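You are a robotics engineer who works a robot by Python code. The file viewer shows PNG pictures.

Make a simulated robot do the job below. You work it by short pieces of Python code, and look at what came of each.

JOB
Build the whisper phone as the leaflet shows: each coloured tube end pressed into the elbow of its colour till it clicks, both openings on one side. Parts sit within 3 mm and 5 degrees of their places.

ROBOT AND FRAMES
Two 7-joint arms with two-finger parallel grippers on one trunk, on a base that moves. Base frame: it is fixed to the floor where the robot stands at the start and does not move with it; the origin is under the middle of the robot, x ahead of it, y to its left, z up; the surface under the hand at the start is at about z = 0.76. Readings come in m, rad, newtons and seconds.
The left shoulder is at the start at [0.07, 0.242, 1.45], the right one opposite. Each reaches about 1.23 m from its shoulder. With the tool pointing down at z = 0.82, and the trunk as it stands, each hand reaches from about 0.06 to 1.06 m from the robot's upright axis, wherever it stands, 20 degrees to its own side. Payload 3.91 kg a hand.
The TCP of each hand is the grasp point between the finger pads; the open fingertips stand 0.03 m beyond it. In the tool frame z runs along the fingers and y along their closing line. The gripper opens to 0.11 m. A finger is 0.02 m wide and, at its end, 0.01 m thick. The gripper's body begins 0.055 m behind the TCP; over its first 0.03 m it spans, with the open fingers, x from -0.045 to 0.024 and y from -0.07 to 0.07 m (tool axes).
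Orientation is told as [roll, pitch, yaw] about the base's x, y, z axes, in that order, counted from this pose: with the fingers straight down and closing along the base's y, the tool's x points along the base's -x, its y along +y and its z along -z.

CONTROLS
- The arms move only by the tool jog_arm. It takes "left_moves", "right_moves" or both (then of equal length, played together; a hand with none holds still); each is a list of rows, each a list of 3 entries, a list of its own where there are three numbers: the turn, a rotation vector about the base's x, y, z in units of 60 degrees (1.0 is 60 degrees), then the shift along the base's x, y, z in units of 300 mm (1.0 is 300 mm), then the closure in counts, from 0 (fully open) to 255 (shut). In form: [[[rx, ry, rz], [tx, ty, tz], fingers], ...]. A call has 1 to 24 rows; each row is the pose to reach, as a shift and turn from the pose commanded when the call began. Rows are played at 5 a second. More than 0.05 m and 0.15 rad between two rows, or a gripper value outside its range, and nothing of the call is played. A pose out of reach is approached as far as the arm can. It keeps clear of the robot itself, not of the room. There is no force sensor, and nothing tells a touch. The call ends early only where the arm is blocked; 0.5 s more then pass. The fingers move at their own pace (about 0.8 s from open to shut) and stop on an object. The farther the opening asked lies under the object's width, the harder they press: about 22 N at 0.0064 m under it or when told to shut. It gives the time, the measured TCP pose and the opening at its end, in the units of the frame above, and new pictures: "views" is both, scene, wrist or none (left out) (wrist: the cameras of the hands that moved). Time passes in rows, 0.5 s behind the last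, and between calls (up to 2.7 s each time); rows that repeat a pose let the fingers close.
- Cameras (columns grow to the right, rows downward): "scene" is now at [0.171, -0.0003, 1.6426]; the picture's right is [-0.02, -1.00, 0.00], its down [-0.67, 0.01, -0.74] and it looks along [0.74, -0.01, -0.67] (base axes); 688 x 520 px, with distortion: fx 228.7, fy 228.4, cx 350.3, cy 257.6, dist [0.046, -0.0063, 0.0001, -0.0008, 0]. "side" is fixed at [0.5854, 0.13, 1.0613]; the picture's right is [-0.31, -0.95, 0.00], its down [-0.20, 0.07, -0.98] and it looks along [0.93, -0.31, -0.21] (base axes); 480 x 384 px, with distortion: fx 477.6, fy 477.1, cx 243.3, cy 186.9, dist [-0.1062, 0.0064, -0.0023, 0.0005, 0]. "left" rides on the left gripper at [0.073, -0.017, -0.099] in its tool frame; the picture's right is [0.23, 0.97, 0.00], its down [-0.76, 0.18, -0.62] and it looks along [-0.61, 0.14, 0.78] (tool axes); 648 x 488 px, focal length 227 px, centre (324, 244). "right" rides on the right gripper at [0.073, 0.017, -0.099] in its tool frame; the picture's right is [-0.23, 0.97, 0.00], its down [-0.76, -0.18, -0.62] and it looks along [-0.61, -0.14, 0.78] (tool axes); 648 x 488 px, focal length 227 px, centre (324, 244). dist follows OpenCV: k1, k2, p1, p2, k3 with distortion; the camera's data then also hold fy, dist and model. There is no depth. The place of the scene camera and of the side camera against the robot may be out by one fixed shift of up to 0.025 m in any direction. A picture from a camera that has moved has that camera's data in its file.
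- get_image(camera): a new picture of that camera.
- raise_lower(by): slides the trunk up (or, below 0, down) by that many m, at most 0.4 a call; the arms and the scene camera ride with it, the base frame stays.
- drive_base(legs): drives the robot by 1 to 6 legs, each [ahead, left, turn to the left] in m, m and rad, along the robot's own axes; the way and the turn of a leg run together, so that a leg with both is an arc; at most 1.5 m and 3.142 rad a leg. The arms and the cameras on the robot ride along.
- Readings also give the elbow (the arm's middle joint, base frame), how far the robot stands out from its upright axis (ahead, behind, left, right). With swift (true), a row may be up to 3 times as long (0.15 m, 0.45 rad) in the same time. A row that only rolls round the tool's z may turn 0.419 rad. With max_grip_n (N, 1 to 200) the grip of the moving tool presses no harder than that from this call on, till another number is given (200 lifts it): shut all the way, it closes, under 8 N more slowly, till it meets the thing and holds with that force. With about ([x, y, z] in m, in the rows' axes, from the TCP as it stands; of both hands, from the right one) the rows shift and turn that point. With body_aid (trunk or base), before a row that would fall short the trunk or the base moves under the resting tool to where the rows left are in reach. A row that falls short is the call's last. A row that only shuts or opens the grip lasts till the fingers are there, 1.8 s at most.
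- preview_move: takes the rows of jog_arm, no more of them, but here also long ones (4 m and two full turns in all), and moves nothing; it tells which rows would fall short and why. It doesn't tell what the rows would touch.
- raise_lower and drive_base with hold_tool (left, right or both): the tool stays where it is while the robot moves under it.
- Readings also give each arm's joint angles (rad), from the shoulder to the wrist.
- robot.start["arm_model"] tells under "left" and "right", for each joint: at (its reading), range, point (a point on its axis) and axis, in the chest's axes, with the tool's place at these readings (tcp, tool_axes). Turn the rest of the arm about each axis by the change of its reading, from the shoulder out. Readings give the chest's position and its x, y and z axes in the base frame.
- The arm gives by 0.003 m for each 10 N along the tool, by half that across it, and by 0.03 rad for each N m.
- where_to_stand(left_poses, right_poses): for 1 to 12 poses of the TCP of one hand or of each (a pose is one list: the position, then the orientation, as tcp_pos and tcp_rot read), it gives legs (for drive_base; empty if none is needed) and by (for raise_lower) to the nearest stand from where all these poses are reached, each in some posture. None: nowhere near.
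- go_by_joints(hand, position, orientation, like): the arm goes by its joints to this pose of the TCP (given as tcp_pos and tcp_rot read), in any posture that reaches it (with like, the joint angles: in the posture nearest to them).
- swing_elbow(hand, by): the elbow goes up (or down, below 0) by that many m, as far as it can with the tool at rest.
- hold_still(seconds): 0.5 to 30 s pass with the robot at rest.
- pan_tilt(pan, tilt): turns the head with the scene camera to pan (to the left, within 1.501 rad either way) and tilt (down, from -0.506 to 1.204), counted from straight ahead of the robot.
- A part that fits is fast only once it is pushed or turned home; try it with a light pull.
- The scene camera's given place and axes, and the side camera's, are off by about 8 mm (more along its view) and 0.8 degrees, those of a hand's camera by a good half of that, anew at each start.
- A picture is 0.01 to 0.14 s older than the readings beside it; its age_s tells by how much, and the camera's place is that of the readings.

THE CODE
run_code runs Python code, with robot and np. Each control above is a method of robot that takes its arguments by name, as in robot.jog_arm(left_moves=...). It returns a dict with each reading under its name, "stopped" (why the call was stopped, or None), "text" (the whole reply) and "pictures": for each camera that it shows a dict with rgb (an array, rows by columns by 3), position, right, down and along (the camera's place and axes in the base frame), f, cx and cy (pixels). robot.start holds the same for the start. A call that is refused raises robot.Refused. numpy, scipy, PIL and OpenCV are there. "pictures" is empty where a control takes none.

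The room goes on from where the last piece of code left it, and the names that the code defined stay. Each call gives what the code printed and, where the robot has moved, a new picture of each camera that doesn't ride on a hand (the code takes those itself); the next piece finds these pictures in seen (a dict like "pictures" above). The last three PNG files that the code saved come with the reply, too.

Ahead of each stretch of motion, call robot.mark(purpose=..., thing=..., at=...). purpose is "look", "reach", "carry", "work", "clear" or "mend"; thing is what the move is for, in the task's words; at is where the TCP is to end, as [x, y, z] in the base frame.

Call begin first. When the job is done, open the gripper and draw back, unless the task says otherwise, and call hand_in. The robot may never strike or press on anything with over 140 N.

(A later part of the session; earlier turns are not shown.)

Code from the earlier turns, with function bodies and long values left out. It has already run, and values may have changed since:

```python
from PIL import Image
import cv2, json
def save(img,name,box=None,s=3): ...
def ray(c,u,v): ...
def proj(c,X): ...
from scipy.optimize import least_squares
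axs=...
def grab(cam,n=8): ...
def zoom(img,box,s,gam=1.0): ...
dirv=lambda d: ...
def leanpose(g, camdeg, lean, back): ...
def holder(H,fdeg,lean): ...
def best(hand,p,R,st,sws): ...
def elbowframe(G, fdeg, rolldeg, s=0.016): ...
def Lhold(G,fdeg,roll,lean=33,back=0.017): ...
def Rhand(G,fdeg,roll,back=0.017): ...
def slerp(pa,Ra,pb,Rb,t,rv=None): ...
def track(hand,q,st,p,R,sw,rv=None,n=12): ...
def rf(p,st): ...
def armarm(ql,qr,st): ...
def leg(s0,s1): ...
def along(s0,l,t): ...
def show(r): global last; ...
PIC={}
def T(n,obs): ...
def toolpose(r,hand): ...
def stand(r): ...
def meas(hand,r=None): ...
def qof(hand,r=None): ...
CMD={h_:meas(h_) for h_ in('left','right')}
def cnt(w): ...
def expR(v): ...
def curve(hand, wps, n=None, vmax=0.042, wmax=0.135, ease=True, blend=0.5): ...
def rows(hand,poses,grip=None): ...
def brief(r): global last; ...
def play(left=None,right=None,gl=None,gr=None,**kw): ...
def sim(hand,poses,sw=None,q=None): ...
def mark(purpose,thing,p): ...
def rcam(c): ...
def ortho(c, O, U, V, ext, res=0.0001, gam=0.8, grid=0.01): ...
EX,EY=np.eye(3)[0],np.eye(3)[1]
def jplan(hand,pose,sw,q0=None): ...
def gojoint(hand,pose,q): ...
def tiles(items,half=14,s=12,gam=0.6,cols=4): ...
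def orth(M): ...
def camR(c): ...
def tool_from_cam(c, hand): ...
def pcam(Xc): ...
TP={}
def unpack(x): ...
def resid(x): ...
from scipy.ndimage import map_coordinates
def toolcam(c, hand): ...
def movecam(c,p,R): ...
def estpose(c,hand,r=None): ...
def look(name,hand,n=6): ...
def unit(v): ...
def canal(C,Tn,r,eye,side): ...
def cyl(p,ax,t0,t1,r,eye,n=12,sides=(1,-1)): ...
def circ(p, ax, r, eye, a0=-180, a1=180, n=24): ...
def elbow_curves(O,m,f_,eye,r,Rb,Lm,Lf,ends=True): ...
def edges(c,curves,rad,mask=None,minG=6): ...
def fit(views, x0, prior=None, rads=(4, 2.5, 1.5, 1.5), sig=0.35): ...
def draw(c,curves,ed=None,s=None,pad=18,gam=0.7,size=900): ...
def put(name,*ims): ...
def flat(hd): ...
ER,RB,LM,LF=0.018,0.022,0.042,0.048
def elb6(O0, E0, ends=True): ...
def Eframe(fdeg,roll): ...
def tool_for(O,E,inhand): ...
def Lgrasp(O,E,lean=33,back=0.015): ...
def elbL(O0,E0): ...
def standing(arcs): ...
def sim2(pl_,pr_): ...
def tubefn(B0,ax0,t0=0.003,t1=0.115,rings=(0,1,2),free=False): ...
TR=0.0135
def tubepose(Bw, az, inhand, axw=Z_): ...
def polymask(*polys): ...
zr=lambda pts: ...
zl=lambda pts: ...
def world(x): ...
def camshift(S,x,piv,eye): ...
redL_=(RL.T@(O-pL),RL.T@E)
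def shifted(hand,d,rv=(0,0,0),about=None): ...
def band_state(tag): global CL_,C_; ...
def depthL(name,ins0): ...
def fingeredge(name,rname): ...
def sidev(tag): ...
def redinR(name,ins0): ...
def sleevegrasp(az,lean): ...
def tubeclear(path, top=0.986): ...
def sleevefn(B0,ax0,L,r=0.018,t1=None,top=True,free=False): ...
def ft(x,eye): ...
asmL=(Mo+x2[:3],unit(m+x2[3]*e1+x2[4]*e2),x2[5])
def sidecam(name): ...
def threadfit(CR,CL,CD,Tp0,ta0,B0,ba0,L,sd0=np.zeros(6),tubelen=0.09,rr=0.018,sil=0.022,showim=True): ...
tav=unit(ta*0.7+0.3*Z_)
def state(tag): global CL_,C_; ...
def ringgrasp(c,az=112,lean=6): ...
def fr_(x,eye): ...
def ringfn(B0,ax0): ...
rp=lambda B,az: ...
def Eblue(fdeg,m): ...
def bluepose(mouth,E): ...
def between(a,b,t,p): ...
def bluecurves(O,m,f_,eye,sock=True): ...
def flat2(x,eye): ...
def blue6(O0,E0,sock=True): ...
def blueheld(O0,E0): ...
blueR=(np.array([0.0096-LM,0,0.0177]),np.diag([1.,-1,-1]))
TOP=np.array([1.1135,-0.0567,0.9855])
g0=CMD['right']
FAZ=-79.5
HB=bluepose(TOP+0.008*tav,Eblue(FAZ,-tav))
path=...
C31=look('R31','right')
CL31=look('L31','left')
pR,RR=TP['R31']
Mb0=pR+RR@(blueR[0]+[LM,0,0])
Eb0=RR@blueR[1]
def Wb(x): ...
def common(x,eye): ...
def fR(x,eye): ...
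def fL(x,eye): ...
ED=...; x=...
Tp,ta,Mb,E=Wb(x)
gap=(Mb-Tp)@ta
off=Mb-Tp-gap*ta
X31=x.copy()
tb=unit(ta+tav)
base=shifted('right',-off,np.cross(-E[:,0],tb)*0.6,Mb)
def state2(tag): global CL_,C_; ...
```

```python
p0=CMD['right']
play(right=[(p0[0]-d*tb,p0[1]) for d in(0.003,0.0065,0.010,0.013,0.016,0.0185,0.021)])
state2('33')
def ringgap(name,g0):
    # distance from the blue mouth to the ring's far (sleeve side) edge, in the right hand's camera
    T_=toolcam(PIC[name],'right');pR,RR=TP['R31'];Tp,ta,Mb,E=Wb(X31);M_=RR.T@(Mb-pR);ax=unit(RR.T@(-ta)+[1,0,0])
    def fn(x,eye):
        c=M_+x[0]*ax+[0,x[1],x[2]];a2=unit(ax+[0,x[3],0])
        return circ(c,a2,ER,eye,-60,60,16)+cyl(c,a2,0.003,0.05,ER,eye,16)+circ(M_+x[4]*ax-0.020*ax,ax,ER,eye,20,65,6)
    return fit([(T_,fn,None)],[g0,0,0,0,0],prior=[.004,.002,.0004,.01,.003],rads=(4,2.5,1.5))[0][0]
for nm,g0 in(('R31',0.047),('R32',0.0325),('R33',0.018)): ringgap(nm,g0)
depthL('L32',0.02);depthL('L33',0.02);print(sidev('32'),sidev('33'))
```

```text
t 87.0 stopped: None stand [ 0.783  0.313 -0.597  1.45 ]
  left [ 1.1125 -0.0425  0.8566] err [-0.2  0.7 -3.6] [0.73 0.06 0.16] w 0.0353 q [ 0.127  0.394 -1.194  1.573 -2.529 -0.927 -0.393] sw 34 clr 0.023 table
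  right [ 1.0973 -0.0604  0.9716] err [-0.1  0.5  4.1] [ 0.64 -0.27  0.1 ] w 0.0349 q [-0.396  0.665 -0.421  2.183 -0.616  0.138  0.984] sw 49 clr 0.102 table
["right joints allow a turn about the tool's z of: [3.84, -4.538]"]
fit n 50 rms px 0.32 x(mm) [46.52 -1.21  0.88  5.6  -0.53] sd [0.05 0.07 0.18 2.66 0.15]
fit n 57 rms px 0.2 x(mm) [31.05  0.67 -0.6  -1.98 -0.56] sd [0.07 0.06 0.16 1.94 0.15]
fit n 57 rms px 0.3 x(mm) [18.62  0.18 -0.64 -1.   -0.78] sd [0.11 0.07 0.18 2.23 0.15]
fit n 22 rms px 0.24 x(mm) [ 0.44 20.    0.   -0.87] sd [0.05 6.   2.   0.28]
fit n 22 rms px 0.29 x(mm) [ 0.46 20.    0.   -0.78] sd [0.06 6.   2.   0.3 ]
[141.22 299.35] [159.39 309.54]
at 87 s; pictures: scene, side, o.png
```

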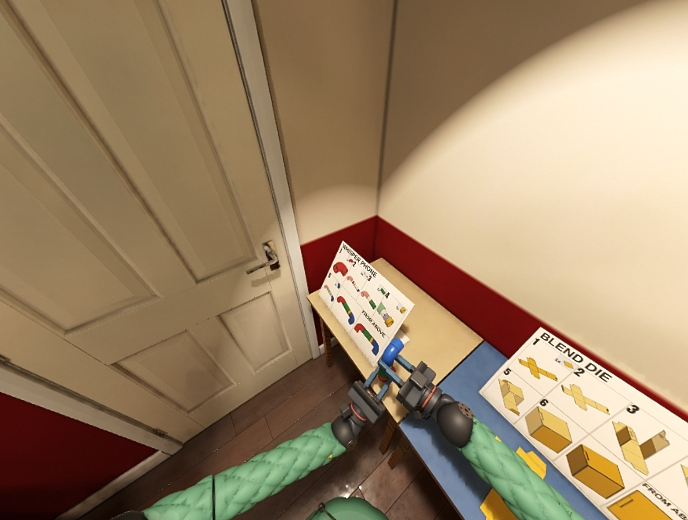

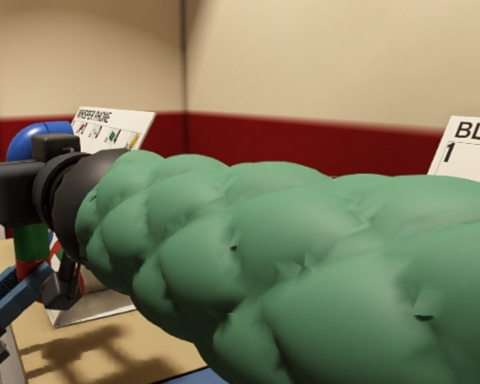

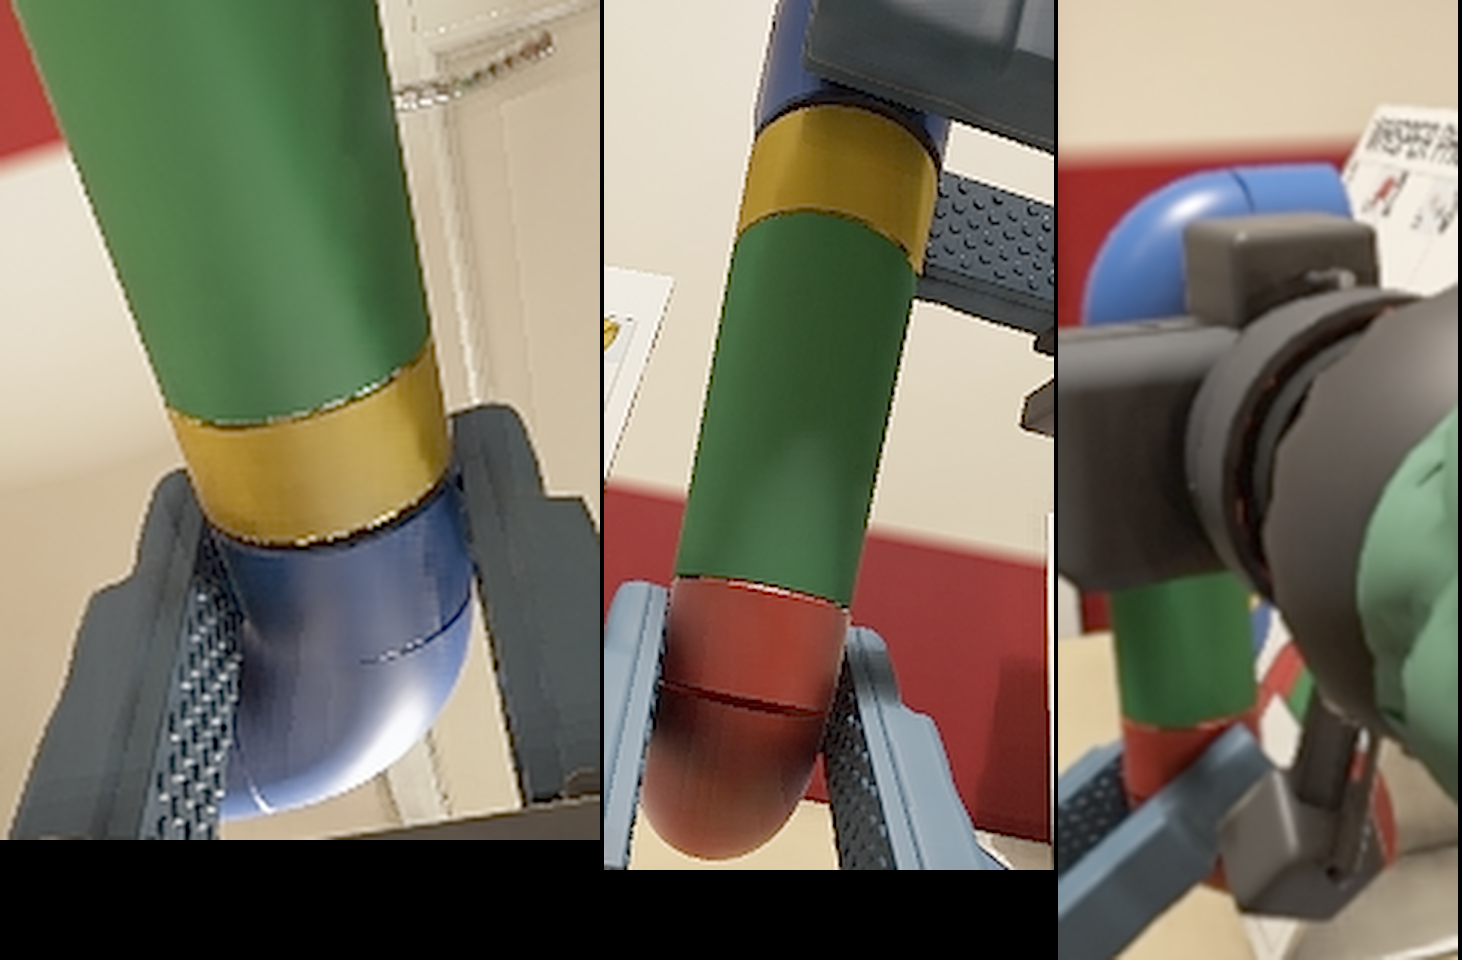

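```python
mL=unit(asmL[1]*0.3+redL_[1][:,0]*0.7);M0=redL_[0]+(LM+0.0004)*redL_[1][:,0]+[0,-0.001,0]
def heights(name,items,show=True):
    T_=toolcam(PIC[name],'left')
    def fn(x,eye):
        ax=unit(mL+[0,x[1],0]);c=M0+[0,x[0],0]
        S=[]
        for i,(h0,r,a0,a1) in enumerate(items): S+=circ(c+x[2+i]*ax,ax,r,eye,a0,a1,14)
        return S+(cyl(c,ax,0.005,0.055,ER if name>='L22' else TR,eye,16))
    x,ED=fit([(T_,fn,None)],[0,0]+[i[0] for i in items],prior=[.002,.01]+[.003]*len(items),rads=(2.5,1.5,1.2))
    return draw(T_,fn(x,T_['position']),ED[0],size=1000,gam=0.55,pad=10)
a=heights('L19',[(0,ER,-60,60),(0.0805,TR,-60,60),(0.1,TR,35,70),(0.1,TR,-70,-35)])
b=heights('L28',[(0,ER,-60,60),(0.062,ER,-60,60),(0.078,ER,-60,60),(0.1,TR,35,70),(0.1,TR,-70,-35)])
c=heights('L33',[(0,ER,-60,60),(0.062,ER,-60,60),(0.078,ER,-60,60),(0.0805,ER,-70,70)])
put('o.png',a,b,c)
put('o2.png',zoom(PIC['L33']['f32'],(320,10,405,75),10,0.45),zoom(PIC['R33']['f32'],(280,190,370,250),9,0.45))
```

```text
fit n 92 rms px 0.24 x(mm) [-9.000e-02  1.660e+00 -5.200e-01  8.059e+01  9.913e+01  9.889e+01] sd [0.07 1.43 0.06 0.05 0.12 0.15]
fit n 109 rms px 0.23 x(mm) [-3.900e-01  1.230e+00 -5.000e-02  6.273e+01  7.914e+01  9.913e+01
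  9.832e+01] sd [0.07 1.48 0.06 0.05 0.06 0.11 0.14]
fit n 93 rms px 0.28 x(mm) [-0.46  3.08 -0.   62.41 78.55 81.36] sd [0.08 1.69 0.06 0.06 0.05 0.08]
at 87 s; pictures: o.png, o2.png
```

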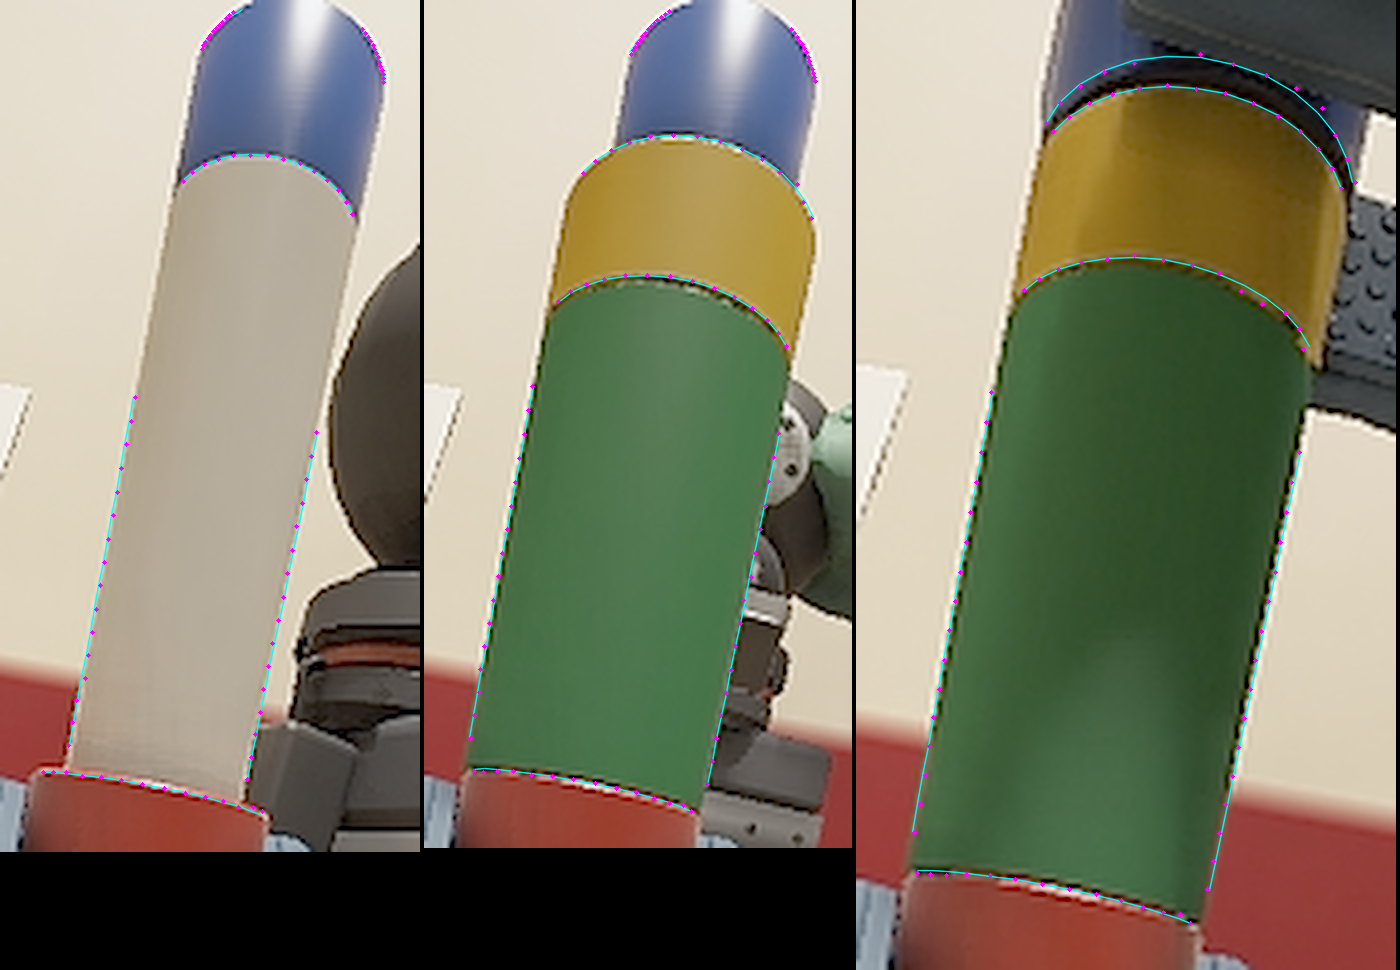

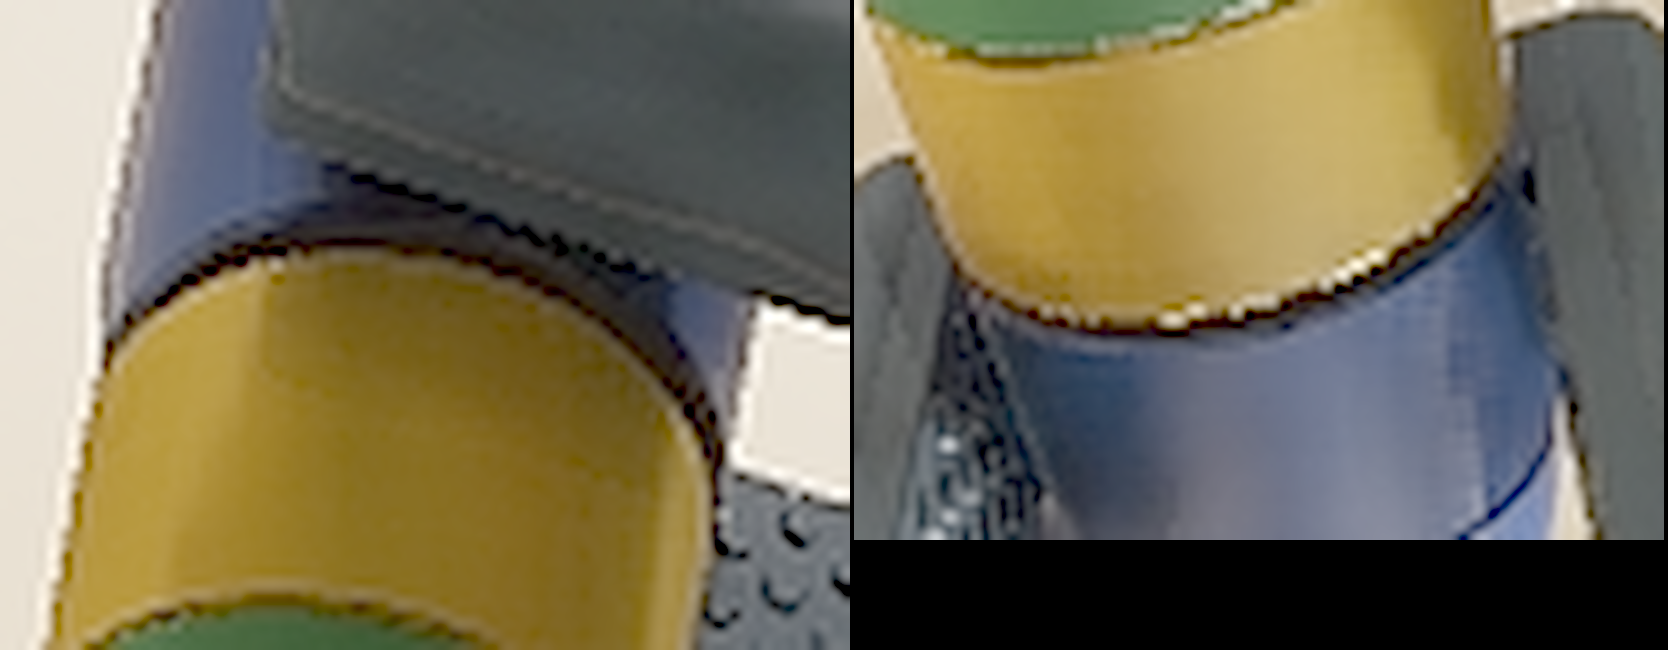

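```python
p0=CMD['right']
play(right=[(p0[0]+d*tb,p0[1]) for d in(0.004,0.008,0.011,0.0128)]);state2('34')
ringgap('R33',0.0186);ringgap('R34',0.0186)
c=heights('L34',[(0,ER,-60,60),(0.062,ER,-60,60),(0.078,ER,-60,60),(0.0812,ER,-70,70)])
for t in('32','33','34'): print(t,np.round(TP['L'+t][0],4),np.round(TP['R'+t][0],4))
```

```text
t 88.0 stopped: None stand [ 0.783  0.313 -0.598  1.45 ]
  left [ 1.1122 -0.0452  0.8614] err [-0.5 -2.   1.2] [ 0.11 -0.06  0.1 ] w 0.0353 q [ 0.129  0.394 -1.194  1.576 -2.532 -0.93  -0.393] sw 34 clr 0.025 table
  right [ 1.0979 -0.0609  0.9791] err [ 0.6  0.  -1.2] [ 0.34  0.13 -0.01] w 0.0349 q [-0.391  0.684 -0.428  2.203 -0.611  0.112  0.988] sw 50 clr 0.112 table
["right joints allow a turn about the tool's z of: [3.84, -4.712]"]
fit n 58 rms px 0.32 x(mm) [19.05  0.2  -0.68 -1.56 -0.78] sd [0.12 0.07 0.17 2.23 0.15]
fit n 45 rms px 0.24 x(mm) [15.71  0.7  -0.45 -5.47 -0.75] sd [0.21 0.07 0.17 2.2  0.15]
fit n 89 rms px 0.28 x(mm) [-2.500e-01  1.220e+00 -4.000e-02  6.240e+01  7.863e+01  8.064e+01] sd [0.08 1.8  0.06 0.07 0.06 0.09]
32 [ 1.1137 -0.0442  0.86  ] [ 1.0971 -0.0606  0.9889]
33 [ 1.1125 -0.0424  0.8565] [ 1.0977 -0.0605  0.9723]
34 [ 1.1128 -0.045   0.8606] [ 1.0977 -0.0611  0.9803]
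at 88 s; pictures: scene, side, o.png
```

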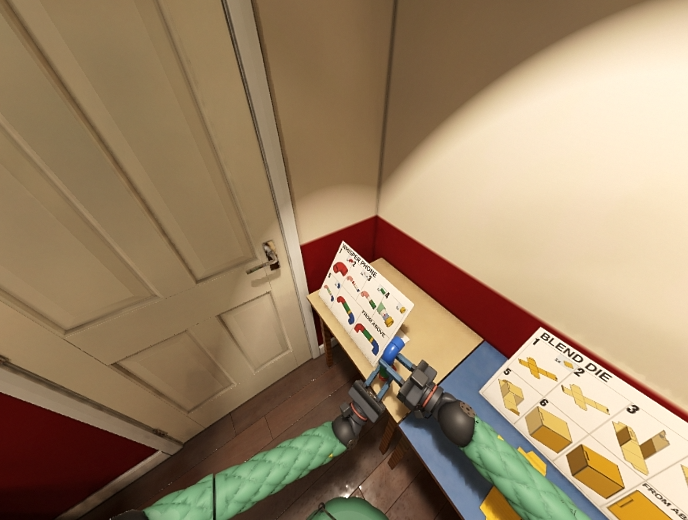

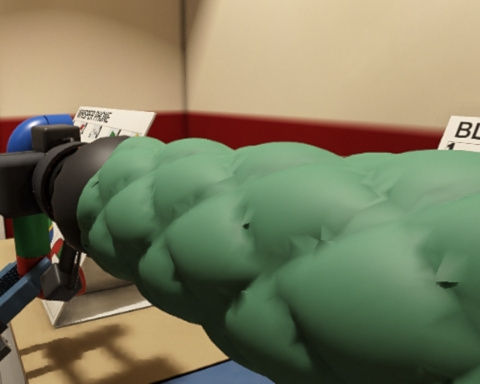

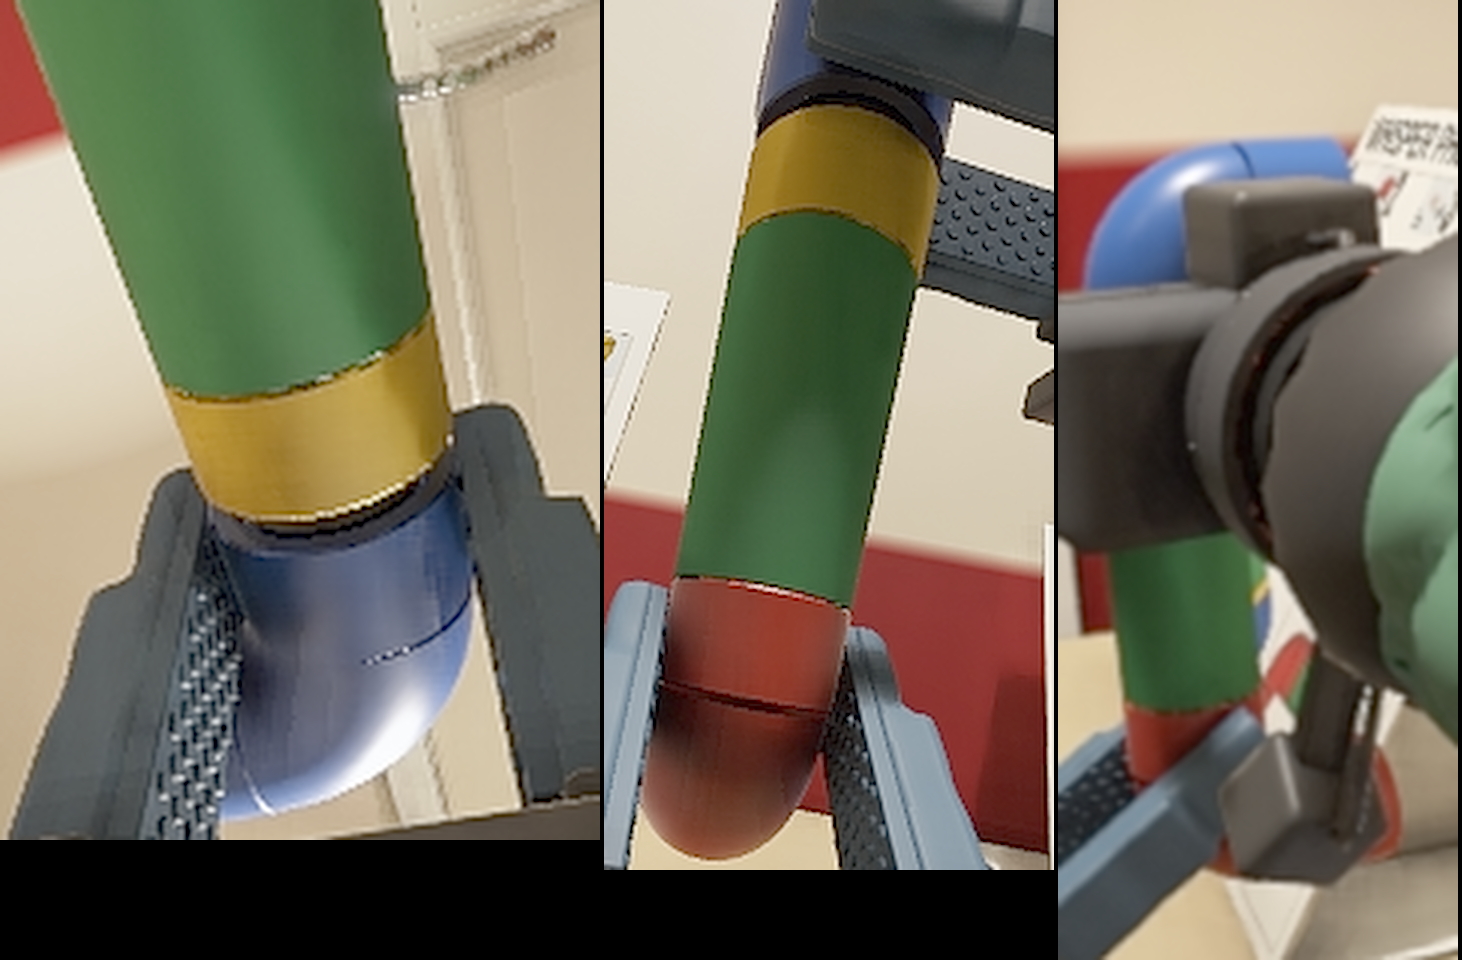

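```python
def profL(name,h0,h1,r=ER,angs=np.linspace(-35,35,15)):
    T_=toolcam(PIC[name],'left');ax=unit(mL+[0,0.001,0]);c=M0+[0,-0.0003,0];hs=np.arange(h0,h1,0.0001)
    out=[]
    for hh in hs:
        uv=proj(T_,circ(c+hh*ax,ax,r,T_['position'],angs[0],angs[-1],len(angs))[0])
        out.append([map_coordinates(T_['f32'][...,k_],[uv[:,1],uv[:,0]],order=1).mean() for k_ in range(3)])
    return hs,np.array(out)
def cross(hs,v,lo,hi):
    a=v[:8].mean();b=v[-8:].mean();t=(a+b)/2;i=np.where(np.diff(np.sign(v-t))!=0)[0];return np.round(hs[i]*1e3,2)
for nm in('L28','L31','L32','L33','L34'):
    hs,v=profL(nm,-0.004,0.004);a=cross(hs,v[:,0]-v[:,1],0,0)
    hs,v=profL(nm,0.058,0.067);b=cross(hs,v[:,0],0,0)
    hs,v=profL(nm,0.075,0.0805);c=cross(hs,v[:,0],0,0)
    print(nm,a,b,c)
def profR(name,x0,x1,r=ER):
    T_=toolcam(PIC[name],'right');ax=np.array([1.,0,0]);c=np.array([0,0,0.0177]);hs=np.arange(x0,x1,0.0001);out=[]
    for hh in hs:
        uv=proj(T_,circ(c+hh*ax,ax,r,T_['position'],-30,30,15)[0])
        out.append([map_coordinates(T_['f32'][...,k_],[uv[:,1],uv[:,0]],order=1).mean() for k_ in range(3)])
    return hs,np.array(out)
import matplotlib;matplotlib.use('Agg');import matplotlib.pyplot as plt
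fig,axs=plt.subplots(4,1,figsize=(13,11))
for a_,nm in zip(axs,('R30','R32','R33','R34')):
    hs,v=profR(nm,-0.014,0.045)
    for k_,cc in enumerate('rgb'): a_.plot(hs*1e3,v[:,k_],cc)
    a_.set_title(nm);a_.set_xticks(np.arange(-14,46,2));a_.grid()
plt.tight_layout();plt.savefig('p.png',dpi=90)
```

```text
L28 [0.2] [62.7] [79.1]
L31 [0.2] [62.3] [79.]
L32 [0.2] [62.2] [78.7]
L33 [0.2] [62.2] [78.5]
L34 [0.2] [62.1] [78.5]
Traceback (most recent call last):
  File "code76", line 22, in <module>
    import matplotlib;matplotlib.use('Agg');import matplotlib.pyplot as plt
    ^^^^^^^^^^^^^^^^^
ModuleNotFoundError: No module named 'matplotlib'
at 88 s; pictures: none, as the robot has not moved
```

```python
def unroll(name,x0=-0.016,x1=0.034,res=5e-5):
    T_=toolcam(PIC[name],'right');c=np.array([0,0,0.0177]);xs=np.arange(x0,x1,res);eye=T_['position']
    arc=circ(c,np.array([1.,0,0]),ER,eye,-75,75,300)[0]
    X=arc[:,None,:]+xs[None,:,None]*np.array([1.,0,0]);uv=proj(T_,X.reshape(-1,3)).reshape(300,-1,2).astype(np.float32)
    im=(255*np.clip(cv2.remap(T_['f32'],uv[...,0],uv[...,1],cv2.INTER_CUBIC)/255,0,1)**0.5).astype(np.uint8).copy()
    for mm in range(-16,34,2):
        i=int((mm*1e-3-x0)/res);im[::5,i]=(0,255,255);cv2.putText(im,str(mm),(i+2,12),0,0.4,(255,0,255),1)
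    return im
Image.fromarray(np.vstack([unroll(n) for n in('R30','R32','R33','R34')])).save('p.png')
```

```text
at 88 s; pictures: p.png
```

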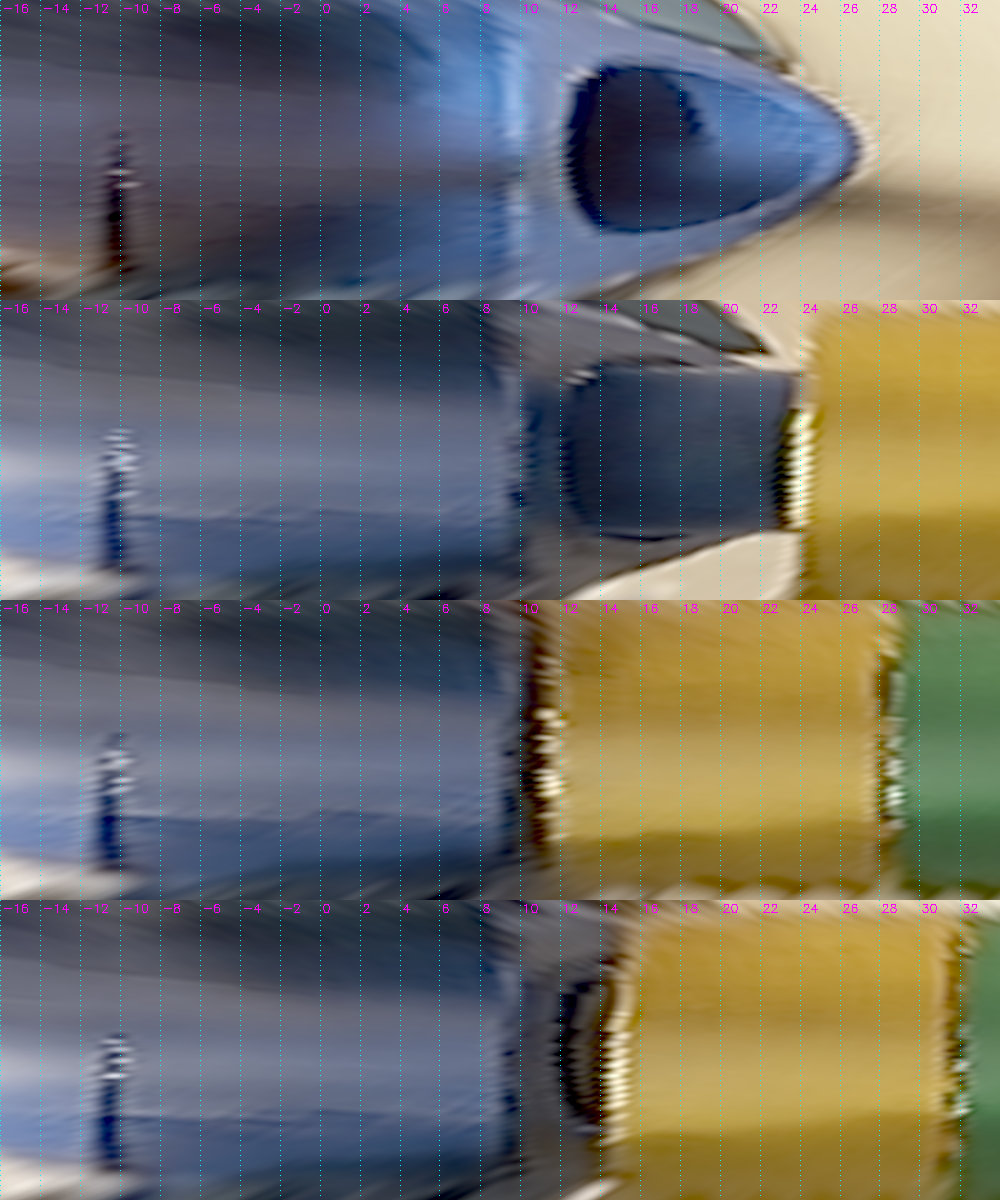

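```python
def bgmotion(n0,n1,hand,maskpoly):
    a=cv2.cvtColor(PIC[n0]['rgb'],cv2.COLOR_RGB2GRAY);b=cv2.cvtColor(PIC[n1]['rgb'],cv2.COLOR_RGB2GRAY)
    mk=np.zeros_like(a)
    for p in maskpoly: cv2.fillPoly(mk,[np.int32(p)],255)
    pts=cv2.goodFeaturesToTrack(a,300,0.01,5,mask=mk);q,s,e=cv2.calcOpticalFlowPyrLK(a,b,pts,None,winSize=(15,15),maxLevel=2)
    c0=movecam(toolcam(PIC[n0],hand),*TP[n0]);X=[];U=[]
    nl=unit(np.cross(EX,[0,-0.148,0.257]));nb=unit(np.cross(EX,[0,-0.148,0.258]))
    for p,qq,ss in zip(pts[:,0],q[:,0],s[:,0]):
        if not ss: continue
        r=ray(c0,*p);o=c0['position'];T_=[]
        for n,d,a0,a1,z1 in((nl,nl@[0,-0.073,0.767],1.174,1.605,1.026),(nb,nb@[0,-0.314,0.769],0.49,0.922,1.028),(EX,1.70,-9,9,9),(EY,-0.525,-9,9,9)):
            t=(d-n@o)/(n@r);Y=o+t*r
            if t>0 and a0<=Y[0]<=a1 and 0.76<Y[2]<z1: T_.append(t)
        if T_: X.append(o+min(T_)*r);U.append(qq)
    X=np.array(X);U=np.array(U);p0,R0_=TP[n0];tc=toolcam(PIC[n0],hand)
    s=least_squares(lambda x:(proj(movecam(tc,p0+x[:3],expR(x[3:])@R0_),X)-U).ravel(),np.zeros(6),loss='cauchy',f_scale=0.2,x_scale=1e-3)
    print(n0,n1,len(X),'dp',np.round(s.x[:3]*1e3,2),'drot',np.round(np.degrees(s.x[3:]),2),'med',np.round(np.median(np.abs(s.fun)),2))
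mR=[[(0,0),(190,0),(230,200),(200,290),(0,290)],[(385,0),(647,0),(647,265),(420,260)]]
mLf=[[(0,0),(285,60),(270,180),(230,262),(0,262)],[(430,210),(647,210),(647,320),(430,290)]]
for n in('33','34'): bgmotion('R32','R'+n,'right',mR)
for n in('32','33','34'): bgmotion('L31','L'+n,'left',mLf)
for n in('15','16','17'): bgmotion('L14','L'+n,'left',mLf)
bgmotion('L21','L22','left',mLf);bgmotion('L26','L27','left',mLf)
```

```text
R32 R33 242 dp [ -0.14  -0.04 -15.56] drot [ 0.59 -0.51  0.26] med 0.53
R32 R34 242 dp [-0.62 -0.76 -7.95] drot [ 0.32 -0.19  0.12] med 0.36
L31 L32 300 dp [ 0.05  0.   -0.07] drot [ 0.02 -0.01 -0.01] med 0.03
L31 L33 300 dp [-0.14  1.01 -3.7 ] drot [0.54 0.07 0.07] med 0.04
L31 L34 299 dp [-0.14 -0.45  0.56] drot [-0.05 -0.05 -0.03] med 0.04
L14 L15 300 dp [-0.14  0.38 -2.36] drot [ 0.23  0.18 -0.02] med 0.03
L14 L16 300 dp [-0.54  0.63 -3.84] drot [ 0.45  0.13 -0.04] med 0.04
L14 L17 300 dp [-0.05 -1.06  2.66] drot [-0.19  0.2  -0.02] med 0.04
L21 L22 300 dp [ 0.14  0.24 -0.84] drot [0.09 0.09 0.01] med 0.04
L26 L27 300 dp [ 0.05  0.11 -1.11] drot [ 0.23  0.06 -0.01] med 0.03
at 88 s; pictures: none, as the robot has not moved
```

```python
import inspect
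state2('35')
C=PIC['R35']['f32'];L=PIC['L35']['f32']
put('a.png',zoom(C,(160,40,480,360),3,0.55),zoom(L,(200,0,520,320),3,0.55))
put('b.png',unroll('R33'),) if 'R33' in PIC else None
print([k for k in PIC.keys()][-24:])
```

```text
['D26', 'R27', 'L27', 'D27', 'R28', 'L28', 'D28', 'R29', 'R30', 'R31', 'L31', 'D31', 'R32', 'L32', 'D32', 'R33', 'L33', 'D33', 'R34', 'L34', 'D34', 'R35', 'L35', 'D35']
at 88 s; pictures: o.png, a.png, b.png
```

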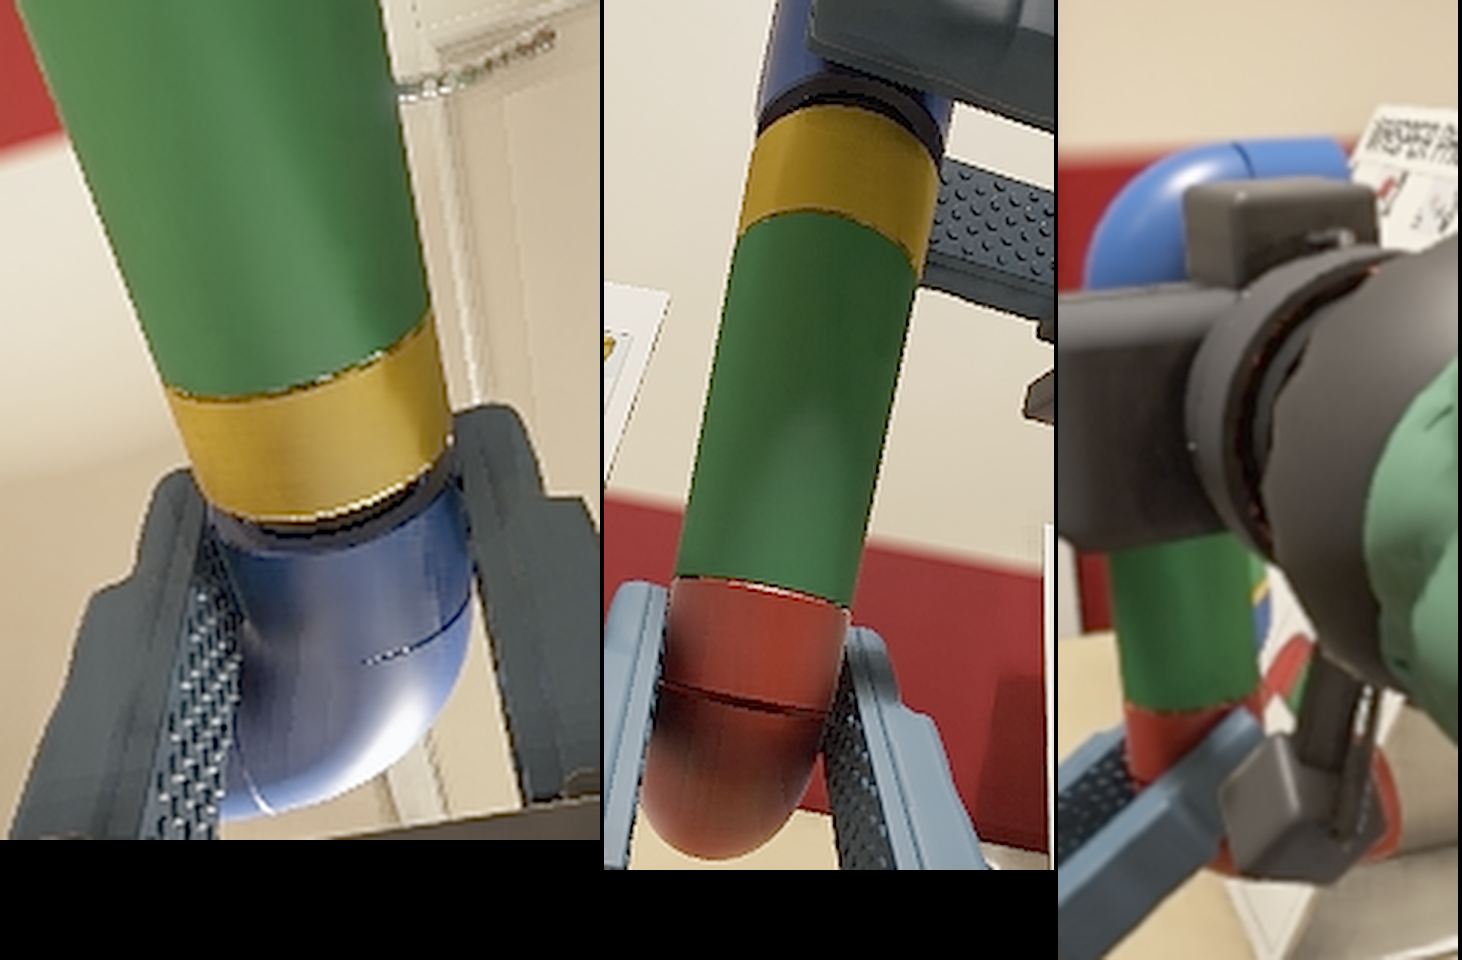

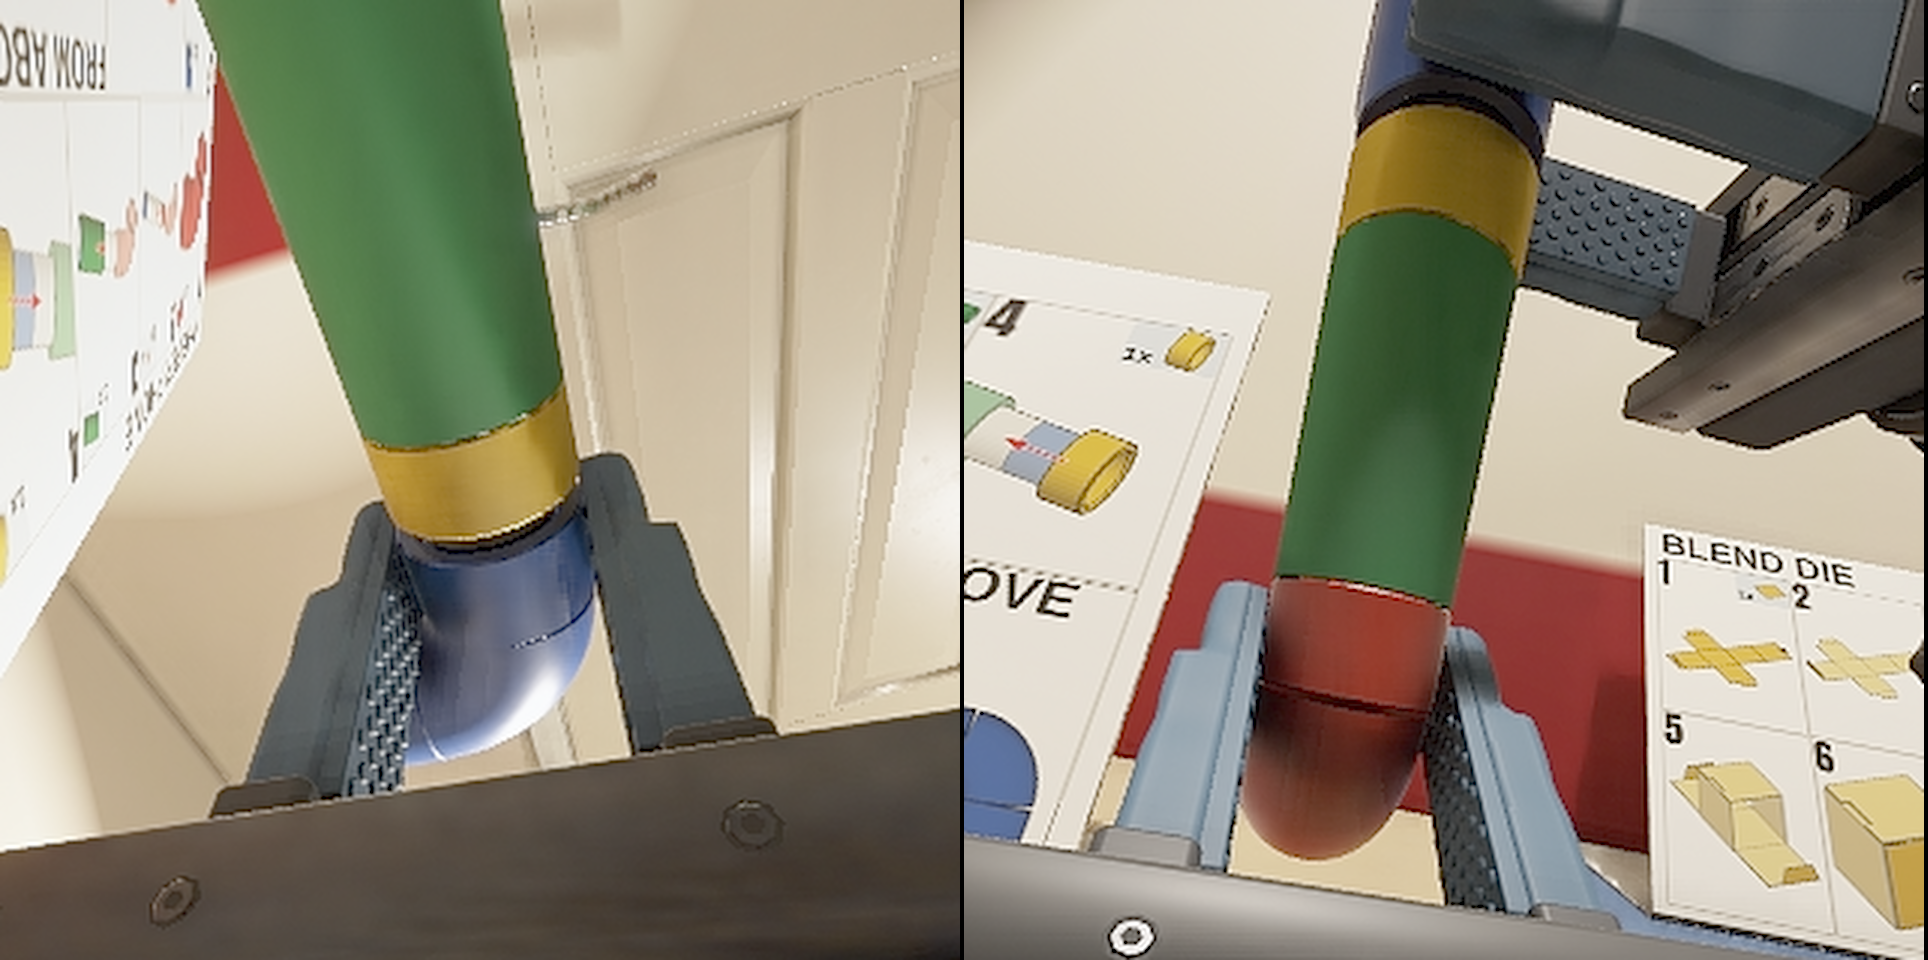

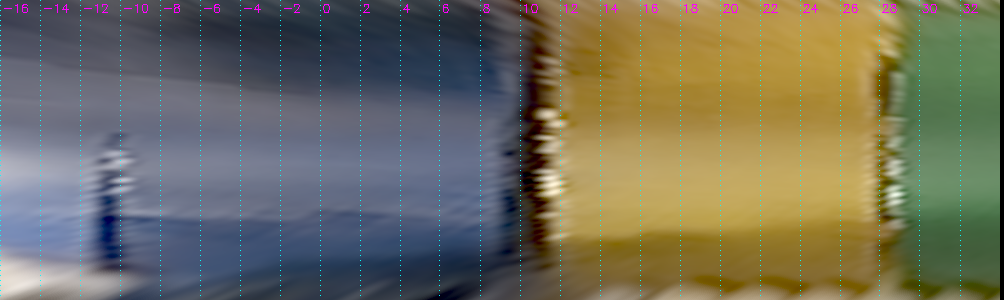

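```python
T_=toolcam(PIC['R33'],'right')
def planeview(name,y,x0=-0.03,x1=0.035,z0=-0.05,z1=0.04,res=8e-5):
    T_=toolcam(PIC[name],'right')
    xs=np.arange(x0,x1,res);zs=np.arange(z0,z1,res)
    X=np.stack(np.broadcast_arrays(xs[None,:],np.full((1,1),y),zs[::-1,None]),-1)
    uv=proj(T_,X.reshape(-1,3)).reshape(len(zs),len(xs),2).astype(np.float32)
    im=(255*np.clip(cv2.remap(T_['f32'],uv[...,0],uv[...,1],cv2.INTER_CUBIC)/255,0,1)**0.5).astype(np.uint8).copy()
    for mm in (-12,-10,0,10,12):
        i=int((mm*1e-3-x0)/res);im[::6,i]=(0,255,255);cv2.putText(im,str(mm),(i+2,12),0,0.4,(255,0,255),1)
    for mm in range(-40,40,10):
        j=len(zs)-1-int((mm*1e-3-z0)/res);im[j,::6]=(0,255,255);cv2.putText(im,str(mm),(2,j-2),0,0.4,(255,0,255),1)
    return im
print(T_['position'])
put('a.png',planeview('R33',-0.01745),planeview('R35',-0.01745))
put('b.png',zoom(PIC['L33']['f32'],(320,0,480,110),6,0.5),zoom(PIC['L35']['f32'],(320,0,480,110),6,0.5))
```

```text
[ 0.07359954  0.0161847  -0.09651209]
at 88 s; pictures: a.png, b.png
```

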